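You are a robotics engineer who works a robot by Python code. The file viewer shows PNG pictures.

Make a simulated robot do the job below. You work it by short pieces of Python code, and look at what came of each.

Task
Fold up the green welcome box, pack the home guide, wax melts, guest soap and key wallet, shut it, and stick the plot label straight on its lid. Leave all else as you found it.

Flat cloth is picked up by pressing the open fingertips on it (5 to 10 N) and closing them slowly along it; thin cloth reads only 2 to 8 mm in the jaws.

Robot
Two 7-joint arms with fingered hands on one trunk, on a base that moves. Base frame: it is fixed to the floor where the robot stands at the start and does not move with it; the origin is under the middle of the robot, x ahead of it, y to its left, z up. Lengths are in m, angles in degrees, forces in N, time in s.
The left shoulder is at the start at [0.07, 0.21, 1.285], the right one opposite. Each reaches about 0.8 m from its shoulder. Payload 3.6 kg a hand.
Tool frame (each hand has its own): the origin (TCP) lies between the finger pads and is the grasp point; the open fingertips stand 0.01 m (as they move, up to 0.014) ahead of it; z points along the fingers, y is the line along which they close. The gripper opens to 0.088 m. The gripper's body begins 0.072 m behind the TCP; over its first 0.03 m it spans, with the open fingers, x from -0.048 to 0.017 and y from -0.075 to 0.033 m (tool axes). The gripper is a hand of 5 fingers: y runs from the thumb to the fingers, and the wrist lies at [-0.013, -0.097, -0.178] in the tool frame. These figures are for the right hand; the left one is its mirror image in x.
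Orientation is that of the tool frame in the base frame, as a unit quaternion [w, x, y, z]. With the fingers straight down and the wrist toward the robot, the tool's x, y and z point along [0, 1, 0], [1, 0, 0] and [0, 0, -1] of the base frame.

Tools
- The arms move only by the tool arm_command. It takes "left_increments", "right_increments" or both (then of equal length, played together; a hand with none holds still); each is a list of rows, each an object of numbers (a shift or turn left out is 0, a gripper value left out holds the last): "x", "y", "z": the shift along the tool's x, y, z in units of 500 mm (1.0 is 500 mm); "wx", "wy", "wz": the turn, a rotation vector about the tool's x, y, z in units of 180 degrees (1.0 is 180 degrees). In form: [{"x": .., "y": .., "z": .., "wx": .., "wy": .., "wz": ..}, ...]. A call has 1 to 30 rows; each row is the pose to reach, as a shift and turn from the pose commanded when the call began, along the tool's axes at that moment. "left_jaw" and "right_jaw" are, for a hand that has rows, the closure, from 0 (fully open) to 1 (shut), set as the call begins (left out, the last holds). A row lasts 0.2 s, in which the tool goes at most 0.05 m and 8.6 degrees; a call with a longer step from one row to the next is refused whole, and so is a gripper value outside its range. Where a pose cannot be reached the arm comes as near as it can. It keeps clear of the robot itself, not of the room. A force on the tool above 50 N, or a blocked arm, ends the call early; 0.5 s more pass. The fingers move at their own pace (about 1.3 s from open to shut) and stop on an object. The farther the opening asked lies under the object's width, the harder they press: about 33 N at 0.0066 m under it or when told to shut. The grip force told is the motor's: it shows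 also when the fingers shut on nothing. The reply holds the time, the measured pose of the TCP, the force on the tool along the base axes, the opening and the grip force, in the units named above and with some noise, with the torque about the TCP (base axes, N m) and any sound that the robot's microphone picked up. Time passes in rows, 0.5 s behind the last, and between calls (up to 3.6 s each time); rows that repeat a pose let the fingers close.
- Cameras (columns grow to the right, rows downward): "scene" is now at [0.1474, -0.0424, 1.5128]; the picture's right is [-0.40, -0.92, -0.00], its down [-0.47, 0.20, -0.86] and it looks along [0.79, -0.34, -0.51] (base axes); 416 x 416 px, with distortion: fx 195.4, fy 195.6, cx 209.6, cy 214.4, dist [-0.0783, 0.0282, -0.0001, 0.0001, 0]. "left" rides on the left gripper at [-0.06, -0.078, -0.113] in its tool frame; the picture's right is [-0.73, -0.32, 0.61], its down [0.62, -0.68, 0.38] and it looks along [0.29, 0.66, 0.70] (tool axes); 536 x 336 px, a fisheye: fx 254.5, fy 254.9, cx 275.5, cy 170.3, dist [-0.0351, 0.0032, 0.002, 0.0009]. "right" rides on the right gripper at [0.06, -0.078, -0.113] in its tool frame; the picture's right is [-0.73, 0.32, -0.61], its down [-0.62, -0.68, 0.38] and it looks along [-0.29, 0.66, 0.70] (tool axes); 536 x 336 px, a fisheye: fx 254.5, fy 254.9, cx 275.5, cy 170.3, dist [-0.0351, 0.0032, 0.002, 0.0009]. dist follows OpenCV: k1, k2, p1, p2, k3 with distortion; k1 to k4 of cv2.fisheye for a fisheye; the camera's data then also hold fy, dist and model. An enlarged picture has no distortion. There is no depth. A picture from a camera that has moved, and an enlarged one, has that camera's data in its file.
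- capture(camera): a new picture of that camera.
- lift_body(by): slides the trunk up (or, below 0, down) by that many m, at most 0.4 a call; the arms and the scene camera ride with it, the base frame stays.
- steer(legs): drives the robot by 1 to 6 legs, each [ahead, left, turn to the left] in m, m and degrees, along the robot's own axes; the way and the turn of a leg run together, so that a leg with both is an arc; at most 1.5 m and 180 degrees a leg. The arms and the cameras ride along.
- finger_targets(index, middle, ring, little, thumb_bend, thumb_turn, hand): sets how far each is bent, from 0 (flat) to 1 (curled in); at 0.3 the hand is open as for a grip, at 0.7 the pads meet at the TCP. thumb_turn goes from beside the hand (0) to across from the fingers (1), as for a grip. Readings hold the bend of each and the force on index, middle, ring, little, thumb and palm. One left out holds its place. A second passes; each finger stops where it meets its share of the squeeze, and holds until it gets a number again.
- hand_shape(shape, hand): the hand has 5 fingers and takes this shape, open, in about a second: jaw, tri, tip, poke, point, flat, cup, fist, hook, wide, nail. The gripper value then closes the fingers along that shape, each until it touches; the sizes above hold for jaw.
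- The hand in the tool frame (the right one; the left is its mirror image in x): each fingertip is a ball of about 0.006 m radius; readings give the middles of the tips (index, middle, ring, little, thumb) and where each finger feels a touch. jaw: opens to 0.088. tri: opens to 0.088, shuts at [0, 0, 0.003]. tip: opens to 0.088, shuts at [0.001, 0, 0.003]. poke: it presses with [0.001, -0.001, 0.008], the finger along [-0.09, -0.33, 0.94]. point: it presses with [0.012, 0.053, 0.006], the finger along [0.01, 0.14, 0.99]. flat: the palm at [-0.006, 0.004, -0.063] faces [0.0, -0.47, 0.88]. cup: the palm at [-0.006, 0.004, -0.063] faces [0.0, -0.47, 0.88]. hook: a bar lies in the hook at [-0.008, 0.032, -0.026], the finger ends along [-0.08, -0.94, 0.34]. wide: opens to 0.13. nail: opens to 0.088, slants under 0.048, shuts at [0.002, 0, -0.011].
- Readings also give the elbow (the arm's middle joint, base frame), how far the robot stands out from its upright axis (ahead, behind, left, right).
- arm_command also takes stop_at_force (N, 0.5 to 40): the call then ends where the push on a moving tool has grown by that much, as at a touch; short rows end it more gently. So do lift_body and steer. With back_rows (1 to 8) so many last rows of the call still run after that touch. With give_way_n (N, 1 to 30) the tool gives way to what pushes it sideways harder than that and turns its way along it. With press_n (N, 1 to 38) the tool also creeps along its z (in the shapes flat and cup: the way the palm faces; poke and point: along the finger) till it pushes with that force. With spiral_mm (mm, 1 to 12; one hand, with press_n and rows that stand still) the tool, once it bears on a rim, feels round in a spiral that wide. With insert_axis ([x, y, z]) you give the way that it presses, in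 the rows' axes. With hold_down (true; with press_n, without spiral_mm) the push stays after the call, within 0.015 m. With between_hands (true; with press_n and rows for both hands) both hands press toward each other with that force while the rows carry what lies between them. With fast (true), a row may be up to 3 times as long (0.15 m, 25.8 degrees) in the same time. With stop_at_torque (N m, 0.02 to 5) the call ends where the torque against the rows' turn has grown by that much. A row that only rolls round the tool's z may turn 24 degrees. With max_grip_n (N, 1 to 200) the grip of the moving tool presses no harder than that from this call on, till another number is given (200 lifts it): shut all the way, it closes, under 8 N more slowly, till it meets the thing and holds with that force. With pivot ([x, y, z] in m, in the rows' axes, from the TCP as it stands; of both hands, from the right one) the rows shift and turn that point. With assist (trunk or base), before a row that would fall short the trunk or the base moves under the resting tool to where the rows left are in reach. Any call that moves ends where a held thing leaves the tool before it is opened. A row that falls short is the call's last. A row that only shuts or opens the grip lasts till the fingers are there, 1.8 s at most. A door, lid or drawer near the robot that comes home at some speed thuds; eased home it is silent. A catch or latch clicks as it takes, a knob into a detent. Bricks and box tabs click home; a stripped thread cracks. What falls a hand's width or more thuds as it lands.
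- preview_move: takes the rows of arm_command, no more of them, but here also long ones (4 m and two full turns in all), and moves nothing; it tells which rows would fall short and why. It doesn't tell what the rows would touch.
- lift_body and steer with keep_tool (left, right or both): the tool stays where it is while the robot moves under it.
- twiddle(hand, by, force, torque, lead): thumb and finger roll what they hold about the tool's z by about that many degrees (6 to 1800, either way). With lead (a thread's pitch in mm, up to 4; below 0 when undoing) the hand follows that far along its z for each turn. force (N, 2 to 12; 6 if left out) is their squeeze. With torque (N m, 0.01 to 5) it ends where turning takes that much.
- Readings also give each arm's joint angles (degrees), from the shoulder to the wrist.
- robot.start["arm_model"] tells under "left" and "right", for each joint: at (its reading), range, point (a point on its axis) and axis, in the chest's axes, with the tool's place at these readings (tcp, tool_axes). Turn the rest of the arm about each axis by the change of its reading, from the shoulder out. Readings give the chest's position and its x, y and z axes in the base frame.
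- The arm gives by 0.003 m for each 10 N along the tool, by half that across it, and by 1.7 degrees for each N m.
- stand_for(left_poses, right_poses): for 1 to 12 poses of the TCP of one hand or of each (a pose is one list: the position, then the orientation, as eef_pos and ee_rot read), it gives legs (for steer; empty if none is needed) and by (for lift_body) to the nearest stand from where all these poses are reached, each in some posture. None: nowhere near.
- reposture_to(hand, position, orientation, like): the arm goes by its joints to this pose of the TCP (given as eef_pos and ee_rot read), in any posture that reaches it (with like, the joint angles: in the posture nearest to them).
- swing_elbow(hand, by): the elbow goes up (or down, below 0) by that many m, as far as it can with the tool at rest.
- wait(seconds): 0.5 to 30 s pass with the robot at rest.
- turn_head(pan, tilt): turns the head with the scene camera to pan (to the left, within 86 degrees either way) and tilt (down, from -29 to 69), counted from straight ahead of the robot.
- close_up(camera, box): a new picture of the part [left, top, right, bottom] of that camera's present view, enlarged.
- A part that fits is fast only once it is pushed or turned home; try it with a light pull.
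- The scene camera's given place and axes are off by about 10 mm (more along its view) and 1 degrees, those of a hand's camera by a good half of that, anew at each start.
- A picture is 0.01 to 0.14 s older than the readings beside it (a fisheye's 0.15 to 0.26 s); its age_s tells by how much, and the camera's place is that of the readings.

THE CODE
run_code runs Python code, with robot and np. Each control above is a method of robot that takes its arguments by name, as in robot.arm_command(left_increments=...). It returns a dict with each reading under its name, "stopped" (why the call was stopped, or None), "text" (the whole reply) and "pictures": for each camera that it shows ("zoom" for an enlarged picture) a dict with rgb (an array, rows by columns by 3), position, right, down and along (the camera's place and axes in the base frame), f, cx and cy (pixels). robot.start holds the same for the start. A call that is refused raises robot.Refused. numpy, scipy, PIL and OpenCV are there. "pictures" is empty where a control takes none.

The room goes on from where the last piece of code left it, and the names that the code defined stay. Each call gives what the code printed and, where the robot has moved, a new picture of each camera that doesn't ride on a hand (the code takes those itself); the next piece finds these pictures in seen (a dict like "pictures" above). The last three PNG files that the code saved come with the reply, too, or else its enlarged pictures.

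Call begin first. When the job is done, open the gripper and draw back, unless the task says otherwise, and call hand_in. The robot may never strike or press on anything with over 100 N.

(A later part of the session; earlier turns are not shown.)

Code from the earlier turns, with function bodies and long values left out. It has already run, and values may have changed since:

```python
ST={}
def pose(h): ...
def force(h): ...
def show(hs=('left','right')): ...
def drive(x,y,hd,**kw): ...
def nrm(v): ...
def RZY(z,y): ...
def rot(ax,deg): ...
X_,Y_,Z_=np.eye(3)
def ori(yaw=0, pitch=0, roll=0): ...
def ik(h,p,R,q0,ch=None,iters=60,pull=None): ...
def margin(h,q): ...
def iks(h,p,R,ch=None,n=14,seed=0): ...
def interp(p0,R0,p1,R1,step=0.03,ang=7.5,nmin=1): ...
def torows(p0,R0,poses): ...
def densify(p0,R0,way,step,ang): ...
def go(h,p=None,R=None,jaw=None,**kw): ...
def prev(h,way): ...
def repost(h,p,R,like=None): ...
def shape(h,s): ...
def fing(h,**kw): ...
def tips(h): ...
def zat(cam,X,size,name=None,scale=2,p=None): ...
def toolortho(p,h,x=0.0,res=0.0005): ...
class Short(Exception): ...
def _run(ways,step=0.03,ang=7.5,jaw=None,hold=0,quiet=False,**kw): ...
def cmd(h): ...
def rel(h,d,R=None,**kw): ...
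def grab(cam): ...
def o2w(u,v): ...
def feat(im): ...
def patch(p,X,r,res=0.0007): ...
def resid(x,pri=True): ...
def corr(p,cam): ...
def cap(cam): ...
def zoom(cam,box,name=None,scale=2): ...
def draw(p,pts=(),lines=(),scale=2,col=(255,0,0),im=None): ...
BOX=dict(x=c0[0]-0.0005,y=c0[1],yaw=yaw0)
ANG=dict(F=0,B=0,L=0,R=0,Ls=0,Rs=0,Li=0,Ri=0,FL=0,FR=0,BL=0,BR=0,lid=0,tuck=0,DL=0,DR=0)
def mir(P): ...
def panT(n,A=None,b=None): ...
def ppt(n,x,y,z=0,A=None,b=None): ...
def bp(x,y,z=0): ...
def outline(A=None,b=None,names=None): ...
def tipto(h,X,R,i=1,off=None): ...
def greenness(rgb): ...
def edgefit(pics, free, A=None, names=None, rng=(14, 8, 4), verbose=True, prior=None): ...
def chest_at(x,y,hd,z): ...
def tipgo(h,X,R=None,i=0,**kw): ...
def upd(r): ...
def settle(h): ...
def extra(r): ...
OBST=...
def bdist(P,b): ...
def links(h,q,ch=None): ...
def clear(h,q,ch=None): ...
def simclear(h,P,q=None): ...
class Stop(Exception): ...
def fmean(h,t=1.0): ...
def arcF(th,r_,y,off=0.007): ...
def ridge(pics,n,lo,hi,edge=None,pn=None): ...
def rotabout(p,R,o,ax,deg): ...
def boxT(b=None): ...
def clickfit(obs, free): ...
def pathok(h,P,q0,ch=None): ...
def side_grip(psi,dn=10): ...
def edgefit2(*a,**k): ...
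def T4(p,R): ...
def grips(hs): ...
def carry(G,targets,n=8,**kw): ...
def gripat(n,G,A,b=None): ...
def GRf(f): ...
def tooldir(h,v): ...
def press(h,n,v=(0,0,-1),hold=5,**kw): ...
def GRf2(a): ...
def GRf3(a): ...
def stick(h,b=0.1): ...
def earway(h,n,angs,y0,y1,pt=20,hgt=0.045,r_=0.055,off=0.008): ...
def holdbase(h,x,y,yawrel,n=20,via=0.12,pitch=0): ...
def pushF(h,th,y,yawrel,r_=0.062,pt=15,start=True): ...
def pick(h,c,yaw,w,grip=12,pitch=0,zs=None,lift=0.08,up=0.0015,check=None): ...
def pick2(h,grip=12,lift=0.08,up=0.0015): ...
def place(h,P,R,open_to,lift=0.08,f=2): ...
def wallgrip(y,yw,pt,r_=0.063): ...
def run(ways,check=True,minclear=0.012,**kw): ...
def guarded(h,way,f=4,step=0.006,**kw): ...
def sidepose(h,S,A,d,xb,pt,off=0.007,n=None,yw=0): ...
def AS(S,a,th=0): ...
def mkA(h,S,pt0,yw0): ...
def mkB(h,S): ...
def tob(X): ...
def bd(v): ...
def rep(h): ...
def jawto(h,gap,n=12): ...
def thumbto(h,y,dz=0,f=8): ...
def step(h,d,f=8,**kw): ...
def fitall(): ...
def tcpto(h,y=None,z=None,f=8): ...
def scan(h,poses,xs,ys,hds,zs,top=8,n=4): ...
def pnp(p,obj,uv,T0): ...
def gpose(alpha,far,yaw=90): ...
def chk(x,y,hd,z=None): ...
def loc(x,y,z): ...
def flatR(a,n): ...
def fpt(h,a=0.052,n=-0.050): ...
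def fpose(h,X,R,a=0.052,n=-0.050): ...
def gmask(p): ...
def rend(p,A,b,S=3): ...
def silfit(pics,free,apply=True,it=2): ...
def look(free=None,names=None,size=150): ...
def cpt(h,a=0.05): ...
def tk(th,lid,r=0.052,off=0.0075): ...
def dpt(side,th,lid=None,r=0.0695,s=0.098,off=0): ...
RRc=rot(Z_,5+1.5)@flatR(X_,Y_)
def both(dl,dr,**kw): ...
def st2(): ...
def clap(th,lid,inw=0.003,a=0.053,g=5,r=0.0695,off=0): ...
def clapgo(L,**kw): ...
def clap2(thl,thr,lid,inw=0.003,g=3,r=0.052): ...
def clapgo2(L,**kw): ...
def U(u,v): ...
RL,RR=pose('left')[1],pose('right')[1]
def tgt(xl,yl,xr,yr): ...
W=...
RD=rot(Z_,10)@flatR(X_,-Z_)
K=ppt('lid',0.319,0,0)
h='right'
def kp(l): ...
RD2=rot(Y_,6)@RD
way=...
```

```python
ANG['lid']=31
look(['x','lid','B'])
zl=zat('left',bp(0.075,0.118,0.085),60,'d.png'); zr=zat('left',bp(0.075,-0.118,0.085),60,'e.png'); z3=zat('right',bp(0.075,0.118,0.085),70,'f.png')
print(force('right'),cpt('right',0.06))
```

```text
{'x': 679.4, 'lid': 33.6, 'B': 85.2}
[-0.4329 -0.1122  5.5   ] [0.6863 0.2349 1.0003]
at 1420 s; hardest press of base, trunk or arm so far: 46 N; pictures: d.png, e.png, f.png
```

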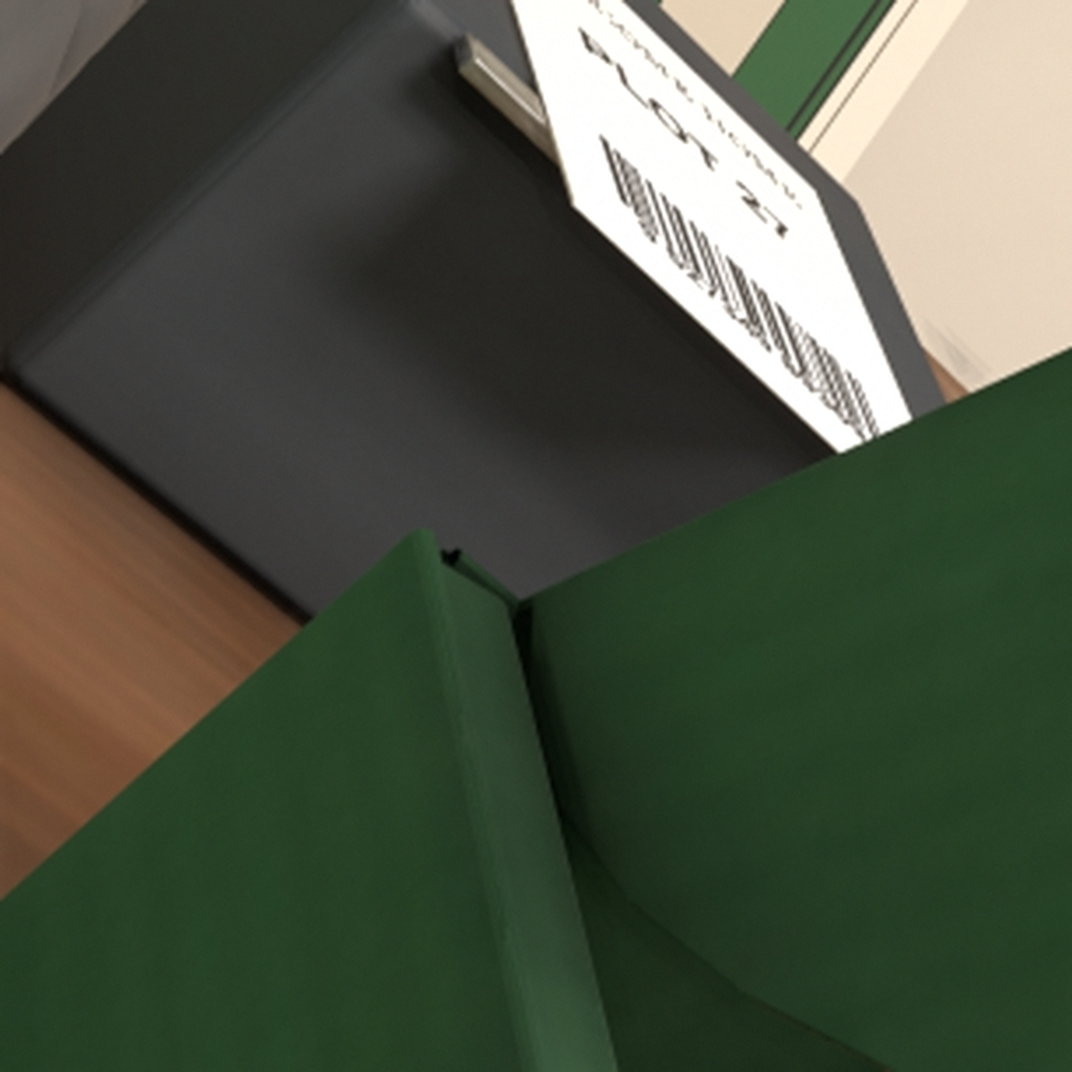

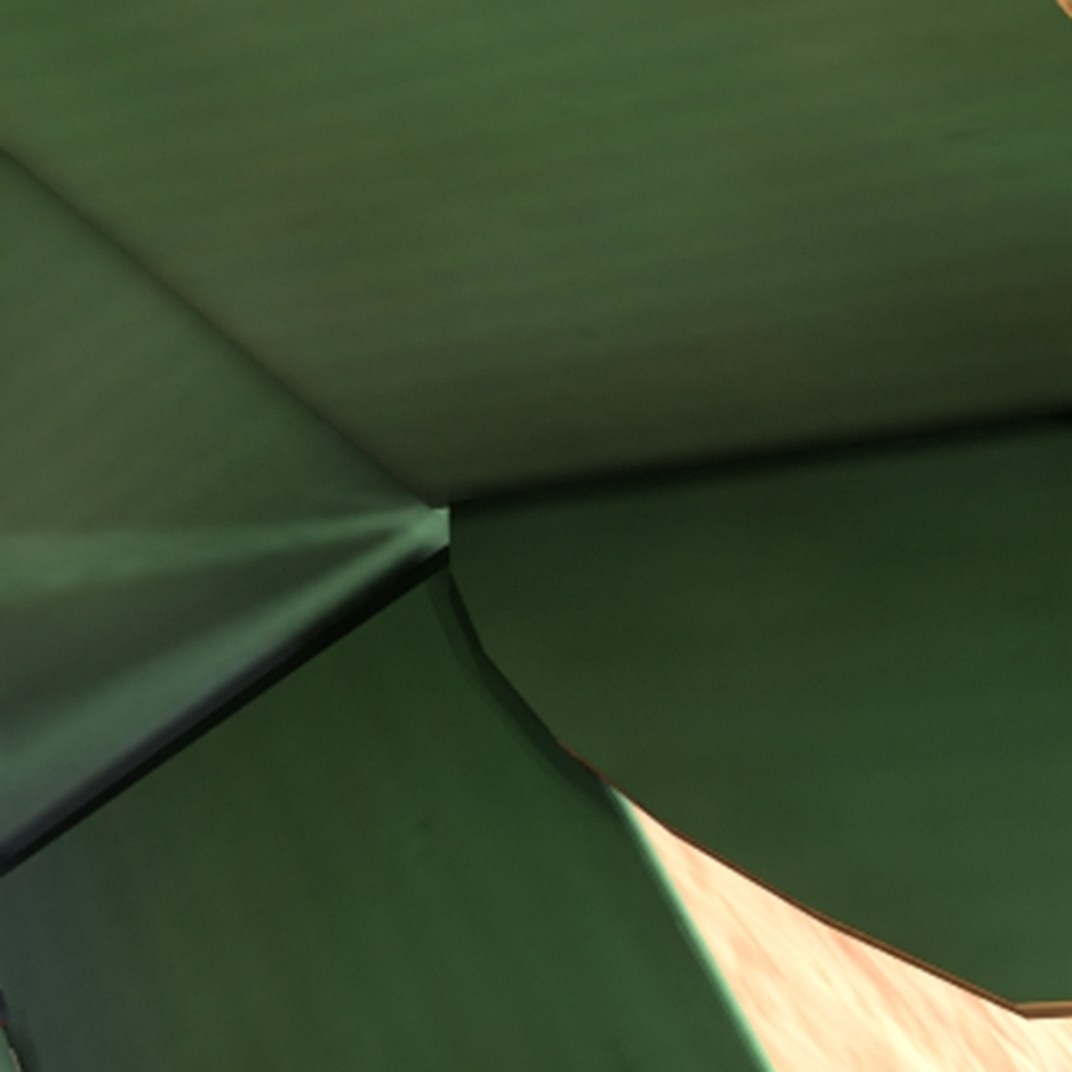

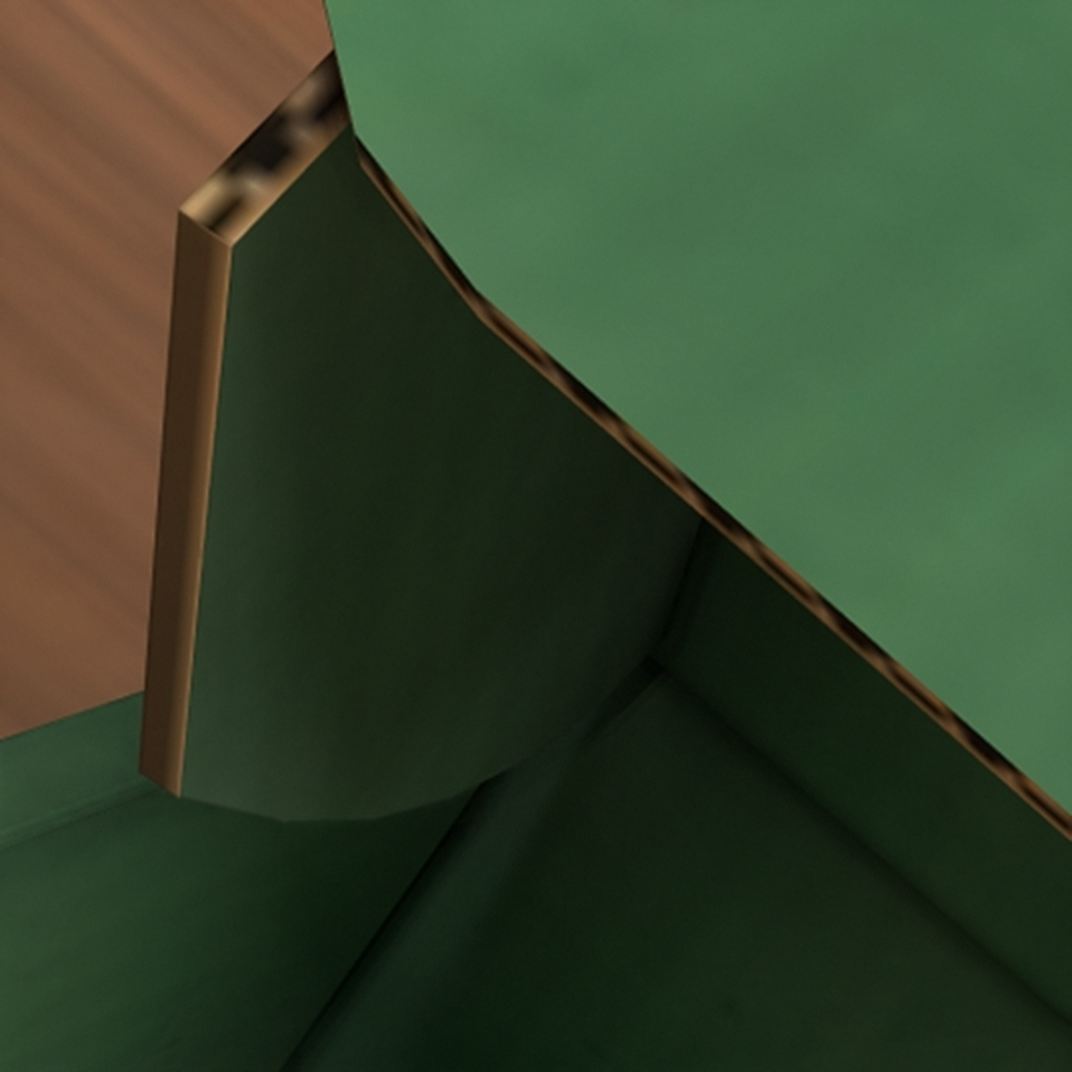

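```python
h='right'
ANG['B']=86; ANG['lid']=33
p,R=pose(h); k0=kp(33)
run({h:[(p+kp(l)-k0,None) for l in(38,43,48,53,58)]},step=0.003,press_n=4,insert_axis=tooldir(h,(0,0,-1)),hold=1,minclear=0); print(ST.get('right_touch'),cpt(h,0.06))
ANG['lid']=57
look(['x','lid','B'])
```

```text
right at [0.5695 0.2334 0.9233] err [-0.6  0.  14.3] ang 0.8 F [0.3 0.8 1.4] gap 0.0 q [43, 22, -83, 100, -14, -66, 82] ff [0.0, 0.9, 0.5, 0.1, 0.0, 0.0] 
[None, [-0.0093, 0.0849, -0.0135], [-0.0278, 0.0817, -0.0161], None, None] [0.634  0.2349 0.9683]
{'x': 679.0, 'lid': 45.5, 'B': 92.0}
at 1426 s; hardest press of base, trunk or arm so far: 46 N; pictures: scene, a.png, b.png, c.png
```

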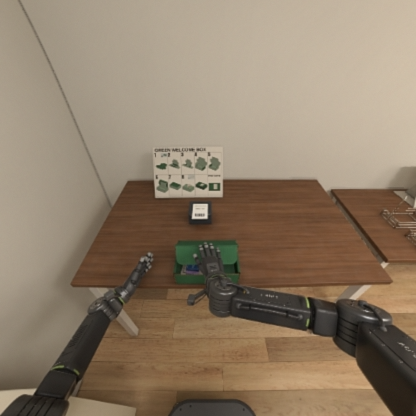

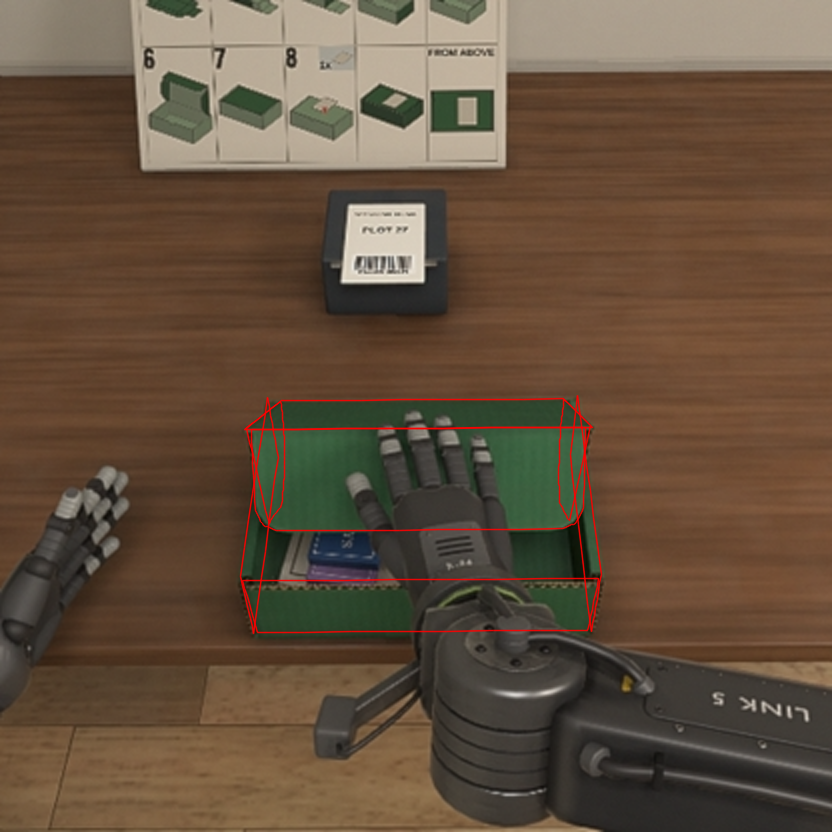

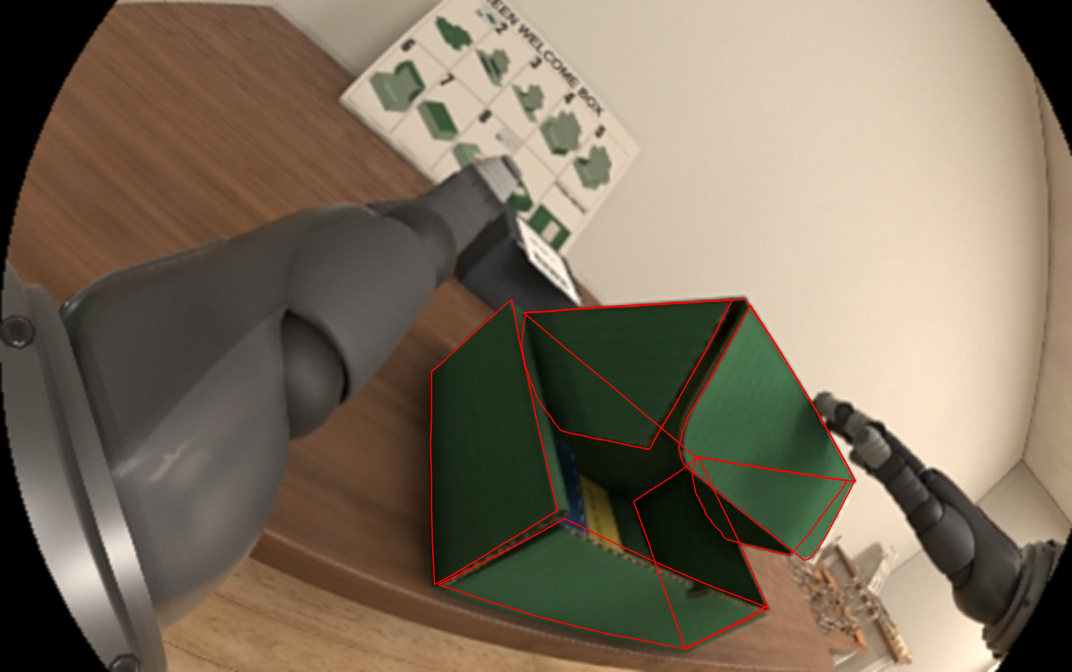

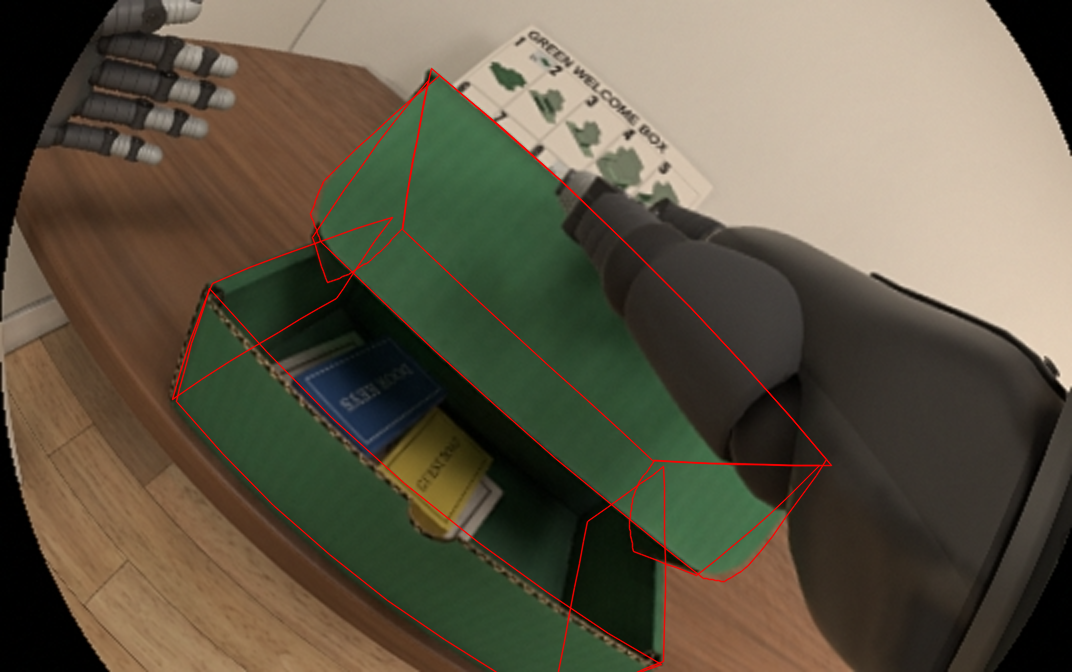

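```python
h='right'
guarded(h,[(cmd(h)[0]+[-0.012,0,-0.027],None)],f=5,step=0.003,minclear=0); print(ST.get('right_touch'),cpt(h,0.06))
ANG['lid']=59; ANG['B']=90; ANG['F']=85
look(['lid','B'])
zl=zat('left',bp(-0.085,0.10,0.085),110,'a.png')
print(tob(ppt('tuck',0.391,0,-0.0015)),tob(ppt('F',-0.16,0,0.0015)))
```

```text
right at [0.5569 0.2346 0.8957] err [-0.6  1.2 -0.6] ang 0.3 F [-0.7 -0.7  2.7] gap 0.0 q [40, 22, -84, 97, -19, -65, 85] ff [0.1, 1.4, 0.3, 0.0, 0.1, 0.0] 
[None, [-0.0089, 0.0792, -0.0182], [-0.0268, 0.0763, -0.0193], None, None] [0.6212 0.2364 0.9409]
{'lid': 58.2, 'B': 91.3}
[-0.0825 -0.      0.0911] [-0.0864 -0.      0.0788]
at 1429 s; hardest press of base, trunk or arm so far: 46 N; pictures: scene, b.png, c.png, a.png
```

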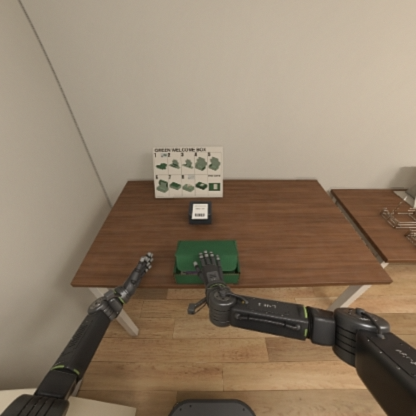

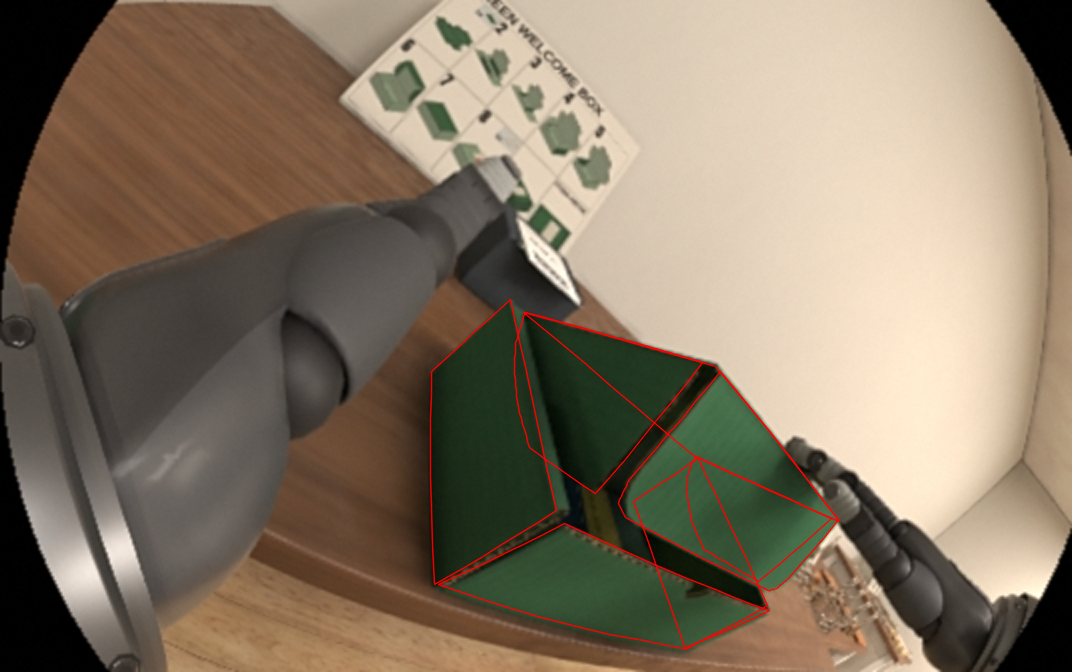

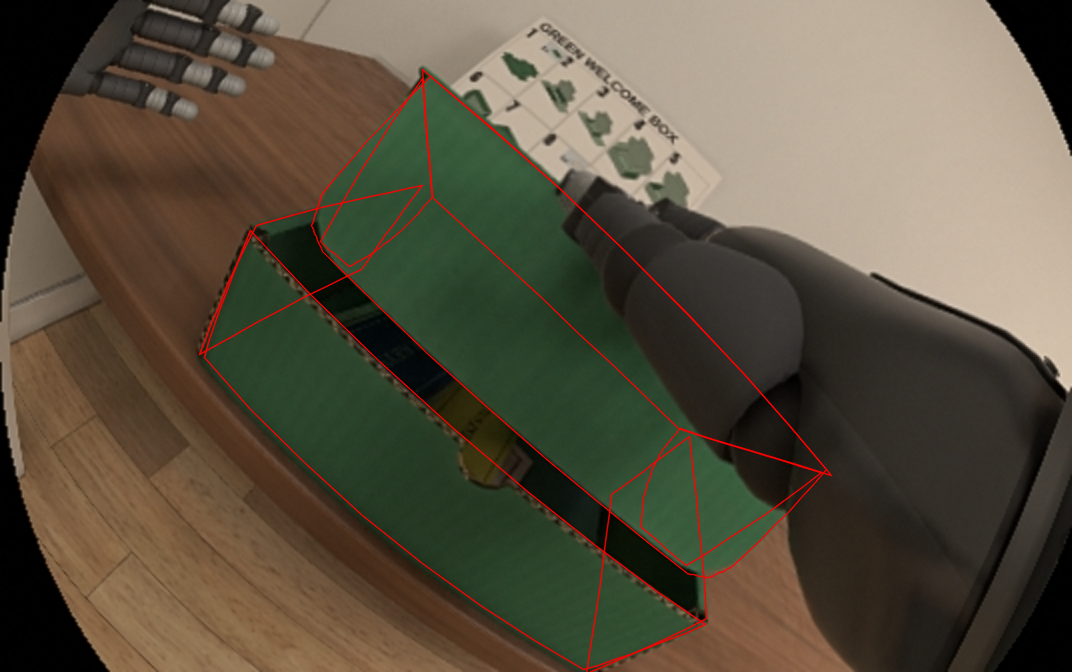

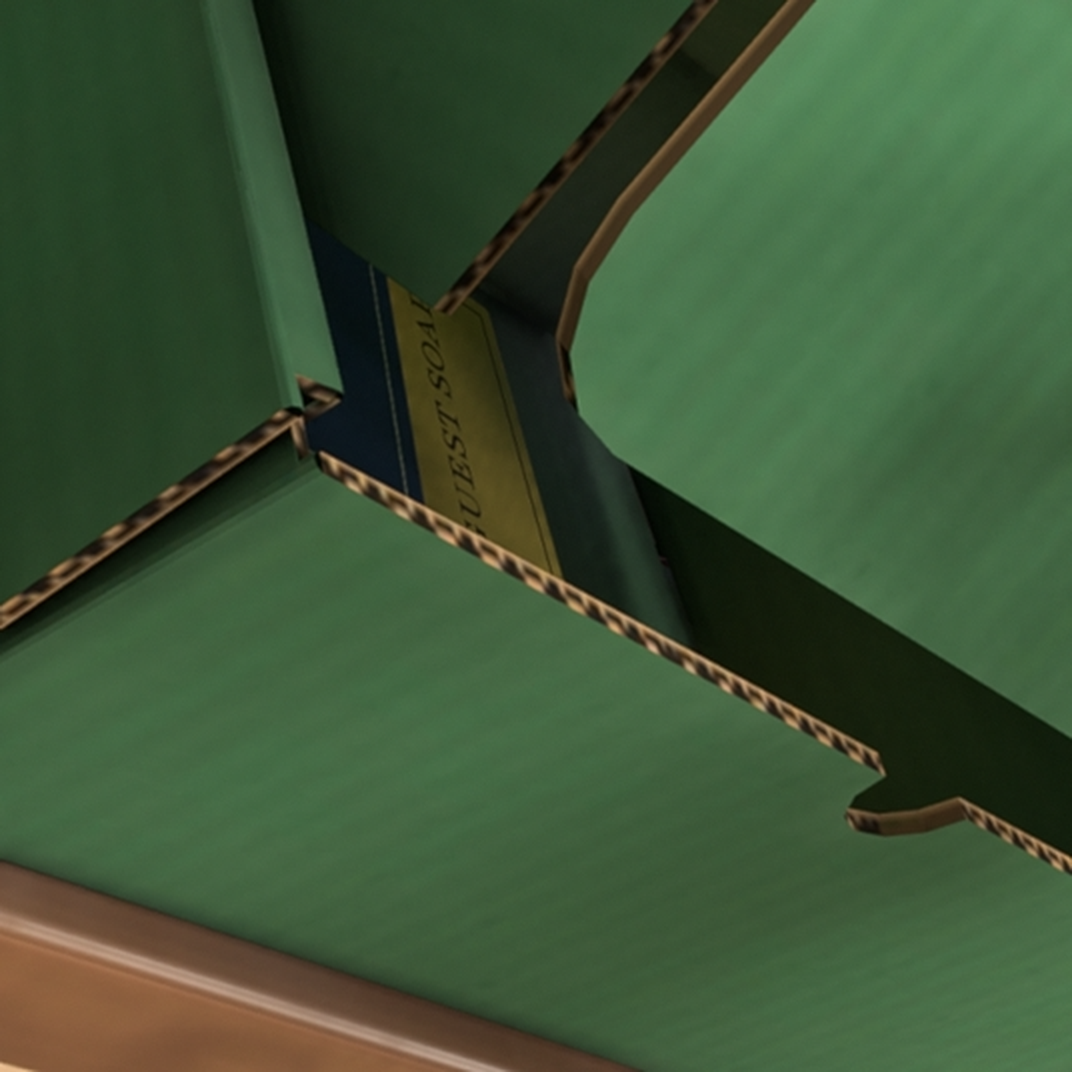

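```python
h='right'
guarded(h,[(cmd(h)[0]+[-0.004,0,-0.02],None)],f=3.5,step=0.002,minclear=0); print(ST.get('right_touch'),cpt(h,0.06))
ANG['lid']=66
look(['lid','B'])
zl=zat('left',bp(-0.085,0.10,0.085),110,'a.png')
print(tob(ppt('tuck',0.391,0,-0.0015)),tob(ppt('F',-0.16,0,0.0015)))
```

```text
right at [0.5534 0.235  0.8768] err [-0.1  1.6  0.5] ang 0.3 F [-0.2 -0.8  1.8] gap 0.0808 q [38, 21, -84, 94, -22, -63, 87] ff [1.2, 0.1, 0.0, 0.0, 0.0, 0.0] 
[[0.0102, 0.0771, -0.0183], None, None, None, None] [0.6178 0.2366 0.9219]
{'lid': 63.4, 'B': 93.2}
[-0.0855 -0.      0.0708] [-0.0864 -0.      0.0788]
at 1432 s; hardest press of base, trunk or arm so far: 46 N; pictures: scene, b.png, c.png, a.png
```

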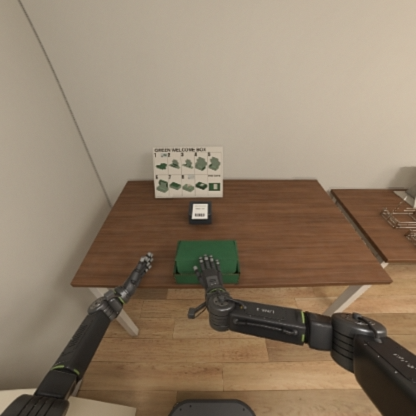

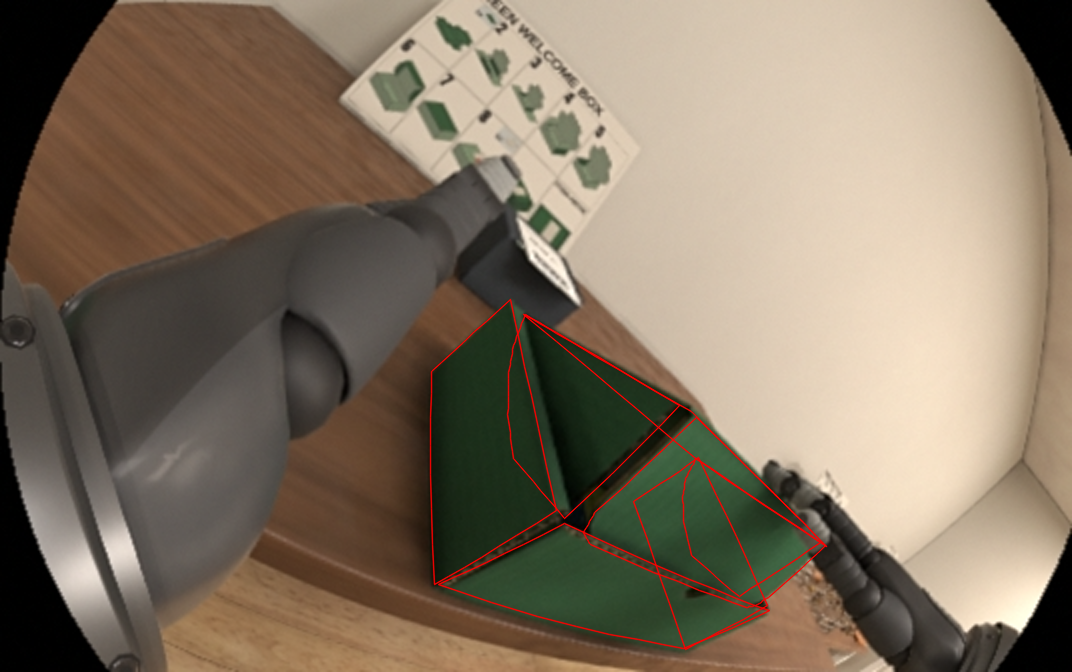

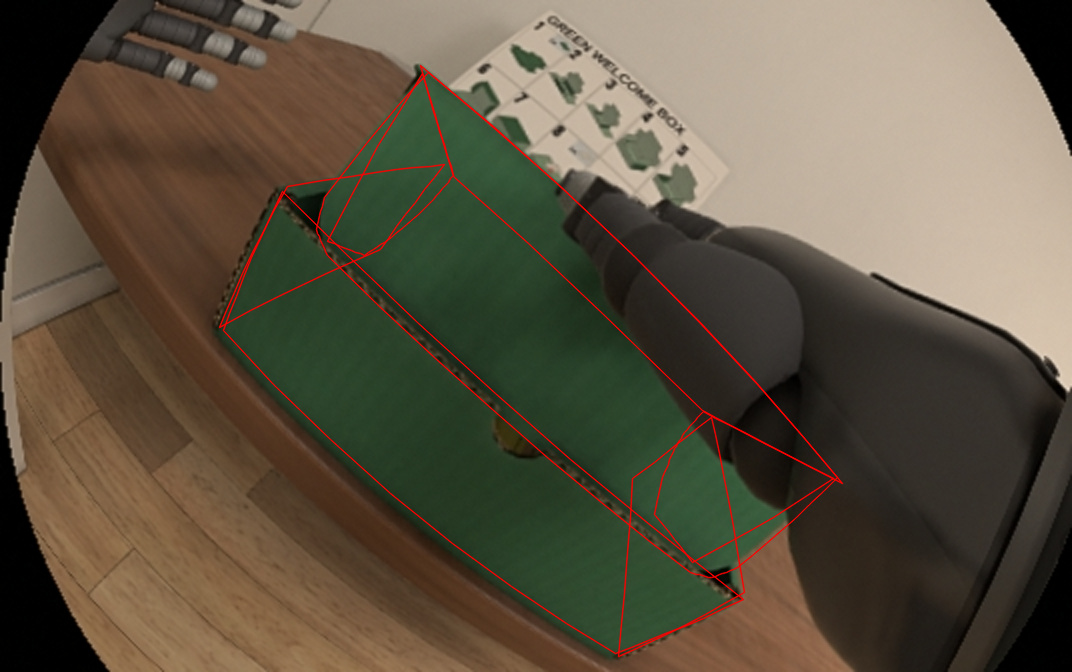

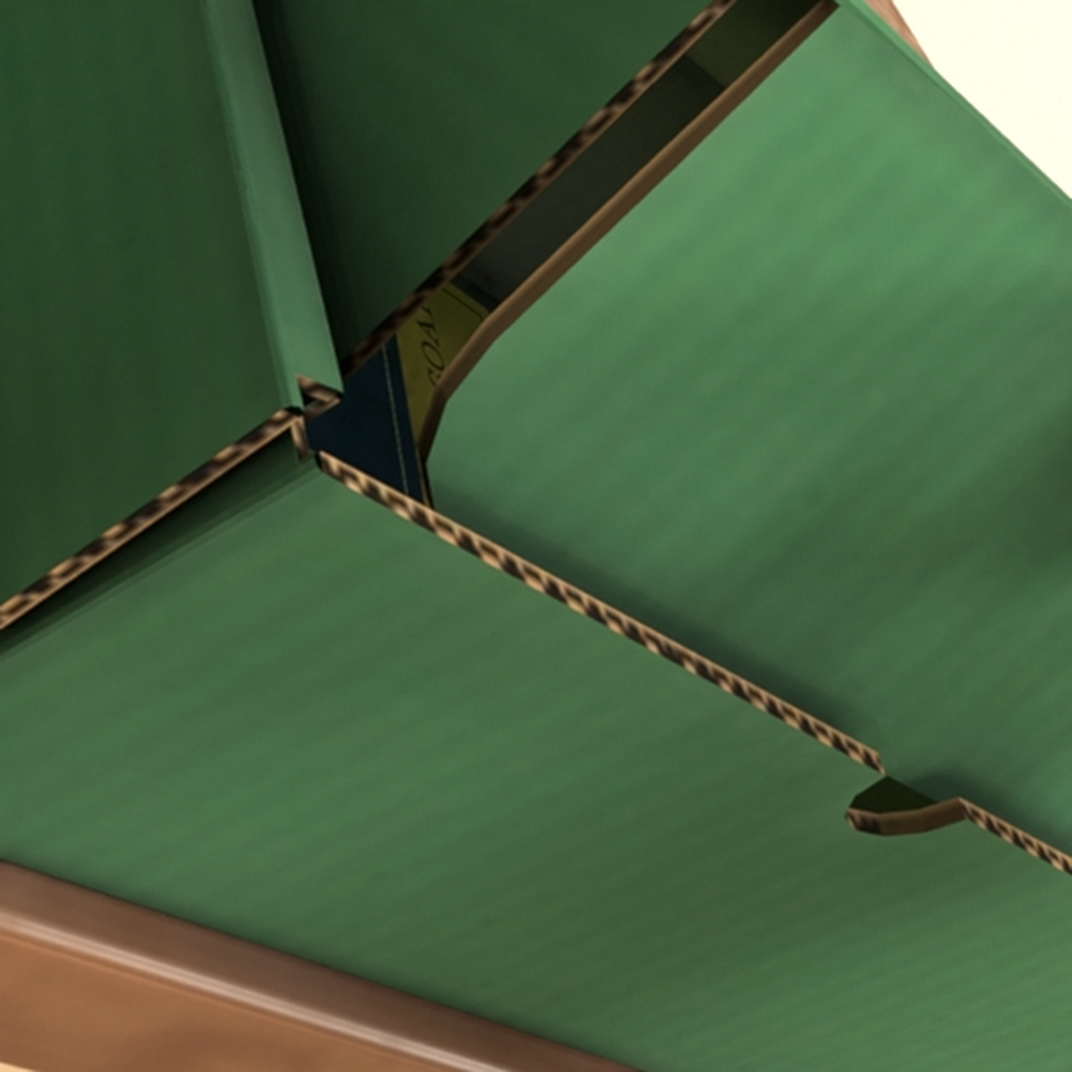

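```python
h='right'
p,R=pose(h); c=cpt(h,0.07)
way=[fpose(h,c+[-0.004,0,-0.03],rot(Y_,3)@R,a=0.07),fpose(h,c+[-0.004,0,-0.052],rot(Y_,6)@R,a=0.07)]
guarded(h,way,f=6,step=0.003,minclear=0); print(ST.get('right_touch'),tips(h))
r=rel(h,[0,0,-0.016],step=0.0015,stop_at_force=5,minclear=0); print(ST.get('right_touch'),tips(h))
ANG['lid']=88
look(['lid'])
zl=zat('left',bp(-0.03,0.05,0.085),200,'a.png')
```

```text
right at [0.5447 0.2374 0.833 ] err [-0.5  2.4  0.2] ang 0.2 F [-1.  -0.9  2. ] gap 0.0002 q [37, 19, -85, 88, -18, -58, 88] ff [0.1, 0.9, 0.4, 0.1, 0.0, 0.1] 
[None, [-0.0084, 0.0884, -0.012], None, None, None] [[0.6136 0.2579 0.8777]
 [0.6252 0.2418 0.8764]
 [0.6212 0.221  0.8768]
 [0.6037 0.199  0.8814]
 [0.5705 0.2746 0.8861]]
  > ["stopped in row 11 (right hand): the force on the tool changed by as much as was asked; the commanded pose now lies on the row's line, as far along as the tool got"]
right at [0.5456 0.2372 0.8203] err [0.4 2.2 3.5] ang 0.8 F [0.9 1.3 3.7] gap 0.0002 q [36, 18, -86, 84, -20, -56, 90] ff [0.7, 2.1, 1.5, 0.1, 0.1, 0.0] STOP
[[0.0092, 0.0796, -0.0165], [-0.0094, 0.0886, -0.0133], [-0.0279, 0.0816, -0.0173], None, None] [[0.613  0.2577 0.8662]
 [0.6258 0.2406 0.8658]
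 [0.6217 0.22   0.8654]
 [0.6041 0.1989 0.8694]
 [0.5708 0.2745 0.8737]]
{'lid': 90.4}
at 1438 s; hardest press of base, trunk or arm so far: 46 N; pictures: scene, b.png, c.png, a.png
```

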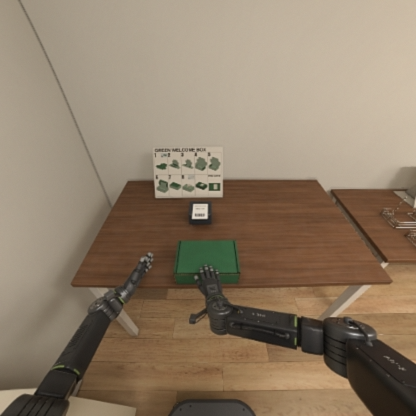

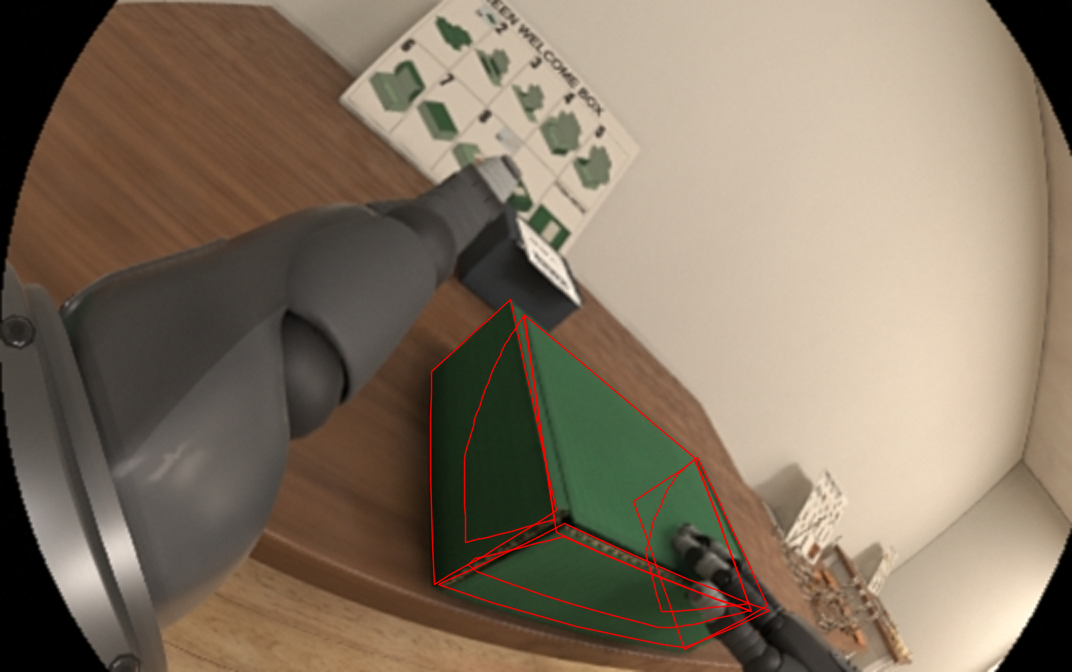

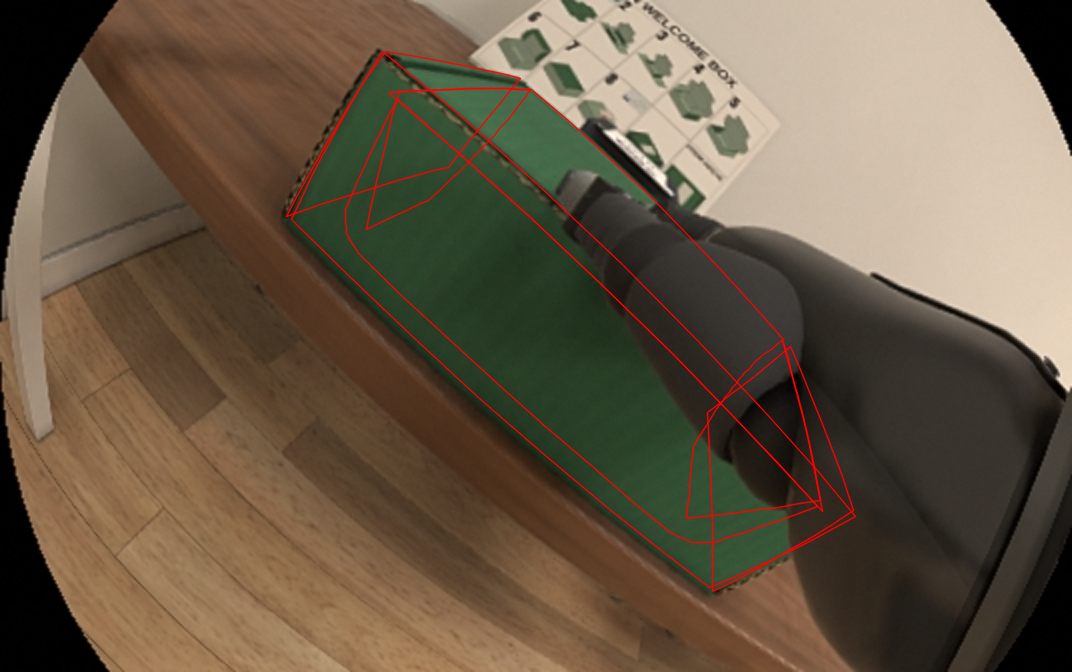

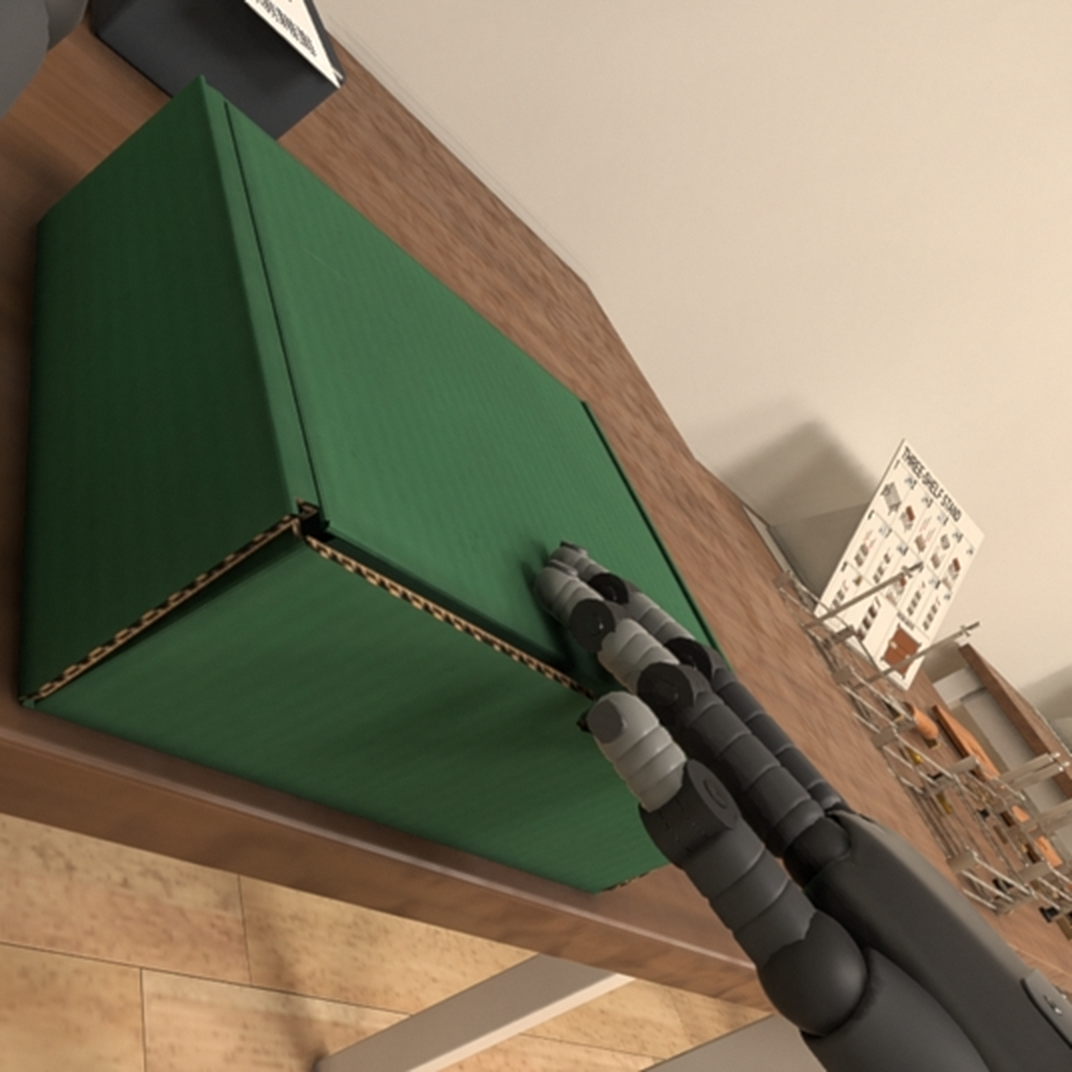

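```python
h='right'
r=rel(h,[0,0,0],press_n=10,insert_axis=tooldir(h,(0,0,-1)),hold=22,minclear=0); print(r['text'][-700:]); print(tips(h)[1])
for i in range(4):
    rel(h,[0,0,0.005],step=0.002,minclear=0,hold=1); print(tips(h)[1])
zl=zat('left',bp(-0.03,0.05,0.085),200,'a.png')
```

```text
right at [0.5462 0.2372 0.8207] err [ 0.6 -0.   0.4] ang 0.5 F [ 3.4  0.3 11.9] gap 0.0002 q [36, 18, -86, 84, -21, -56, 90] ff [2.7, 5.9, 2.5, 0.0, 0.0, 0.1] 
0811, -0.0202], [-0.0463, 0.0643, -0.0319], [0.0341, 0.0464, -0.0395]]
right_touch: [[0.0098, 0.0777, -0.0147], [-0.0098, 0.0877, -0.0131], [-0.0284, 0.0802, -0.0155], -, -]
right_joint angles: [36.0, 18.1, -85.8, 84.2, -20.9, -56.2, 90.4]
right_elbow: [0.1839, -0.2415, 1.061]
right joints allow a turn about the tool's z of: [50.0, -340.0]
trunk travel left (down, up): [-0.838, 0.102]
robot x, y, heading: [0.1806, 0.1303, -41.5]
stands out: [0.618, 0.267, 0.411, 0.342]
chest position: [0.1821, 0.1328, 1.3025]
chest axes: [[0.7499, -0.6615, -0.0012], [0.6615, 0.7499, -0.0007], [0.0014, -0.0003, 1.0]]
head pan, tilt: [-0.1, 42.1]
hardest press of base, trunk or arm so far: 46 N
stops so far: 1
[0.626  0.2405 0.8643]
right at [0.545  0.2368 0.8232] err [-1.2 -0.3 -2.5] ang 0.8 F [2.  0.  4.2] gap 0.0002 q [36, 18, -86, 85, -19, -57, 89] ff [0.0, 4.4, 0.4, 0.1, 0.0, 0.1] 
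[0.6246 0.2405 0.8643]
right at [0.5462 0.2358 0.8248] err [ 0.  -1.4 -5.9] ang 1.2 F [1.6 0.2 1.6] gap 0.0002 q [37, 19, -85, 86, -18, -57, 88] ff [0.0, 1.5, 0.0, 0.0, 0.0, 0.0] 
[0.6253 0.2392 0.8658]
right at [0.5448 0.2366 0.8294] err [-1.4 -0.5 -6.3] ang 1.4 F [-0.5  0.7 -0.1] gap 0.0002 q [37, 19, -85, 87, -18, -58, 88] ff [0.1, 0.2, 0.3, 0.0, 0.1, 0.1] 
[0.6252 0.2396 0.8723]
right at [0.5435 0.236  0.8366] err [-1.3 -0.7  2.2] ang 0.1 F [ 0.5 -0.1  0.6] gap 0.0002 q [37, 20, -85, 88, -17, -59, 87] ff [0.0, 0.5, 0.0, 0.0, 0.0, 0.0] 
[0.6244 0.2398 0.8783]
at 1449 s; hardest press of base, trunk or arm so far: 46 N; pictures: scene, a.png
```

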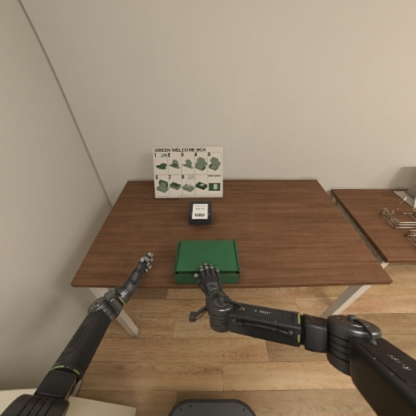

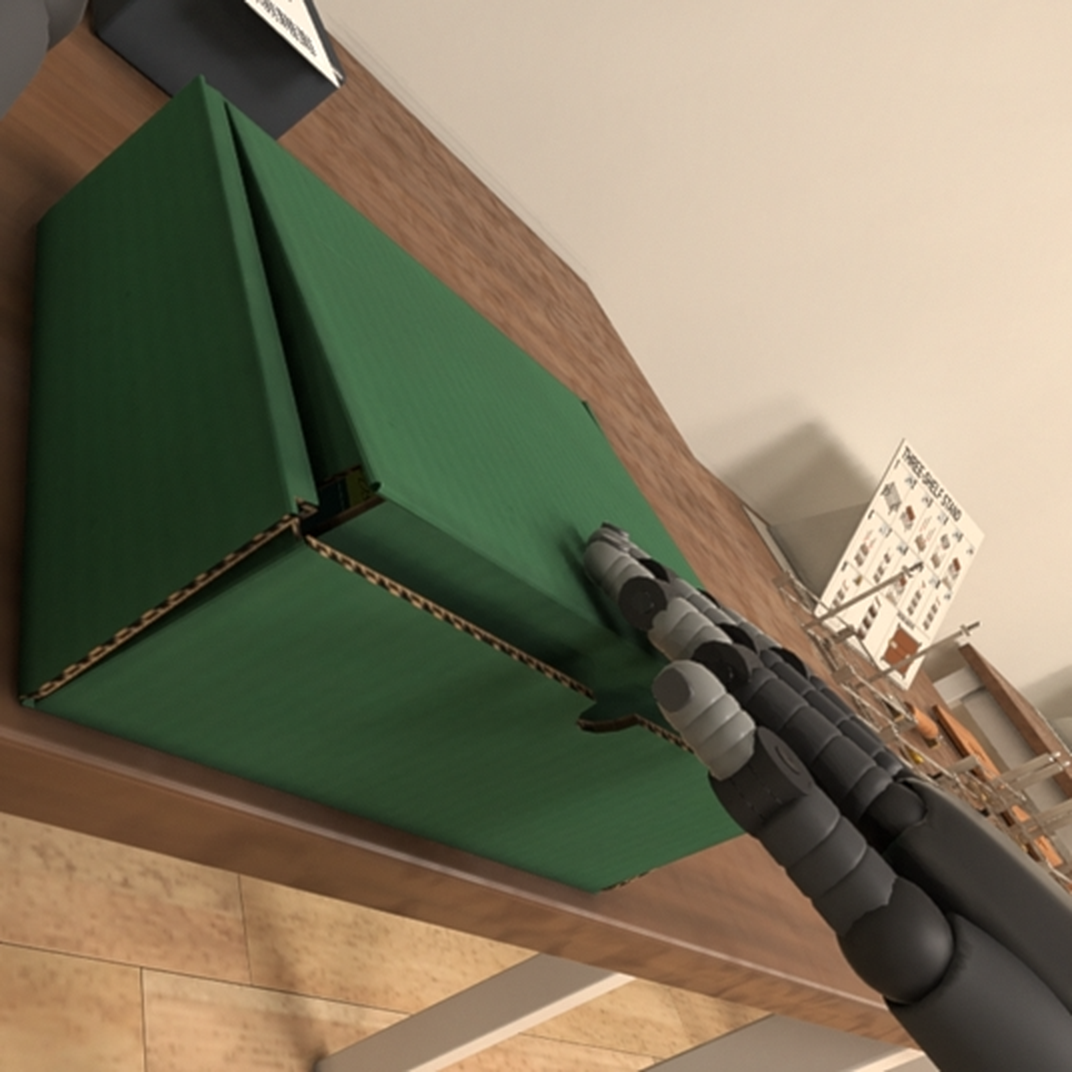

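```python
h='right'
for i in range(5):
    rel(h,[0.002,0,0.010],step=0.003,minclear=0,hold=2,quiet=True); print(tips(h)[1],ST['right_finger forces'])
ANG['lid']=72; ANG['B']=90
look(['lid'])
zl=zat('left',bp(-0.03,0.05,0.085),200,'a.png')
```

```text
[0.6267 0.2386 0.8864] [0.1, 0.2, 0.0, 0.0, 0.0, 0.1]
[0.6265 0.2394 0.8948] [0.0, 0.1, 0.0, 0.0, 0.0, 0.1]
[0.6282 0.2389 0.9045] [0.0, 0.1, 0.1, 0.0, 0.0, 0.0]
[0.6316 0.2399 0.9142] [0.1, 0.0, 0.0, 0.1, 0.1, 0.1]
[0.6327 0.241  0.9285] [0.1, 0.0, 0.0, 0.0, 0.0, 0.0]
{'lid': 77.8}
at 1457 s; hardest press of base, trunk or arm so far: 46 N; pictures: scene, b.png, c.png, a.png
```

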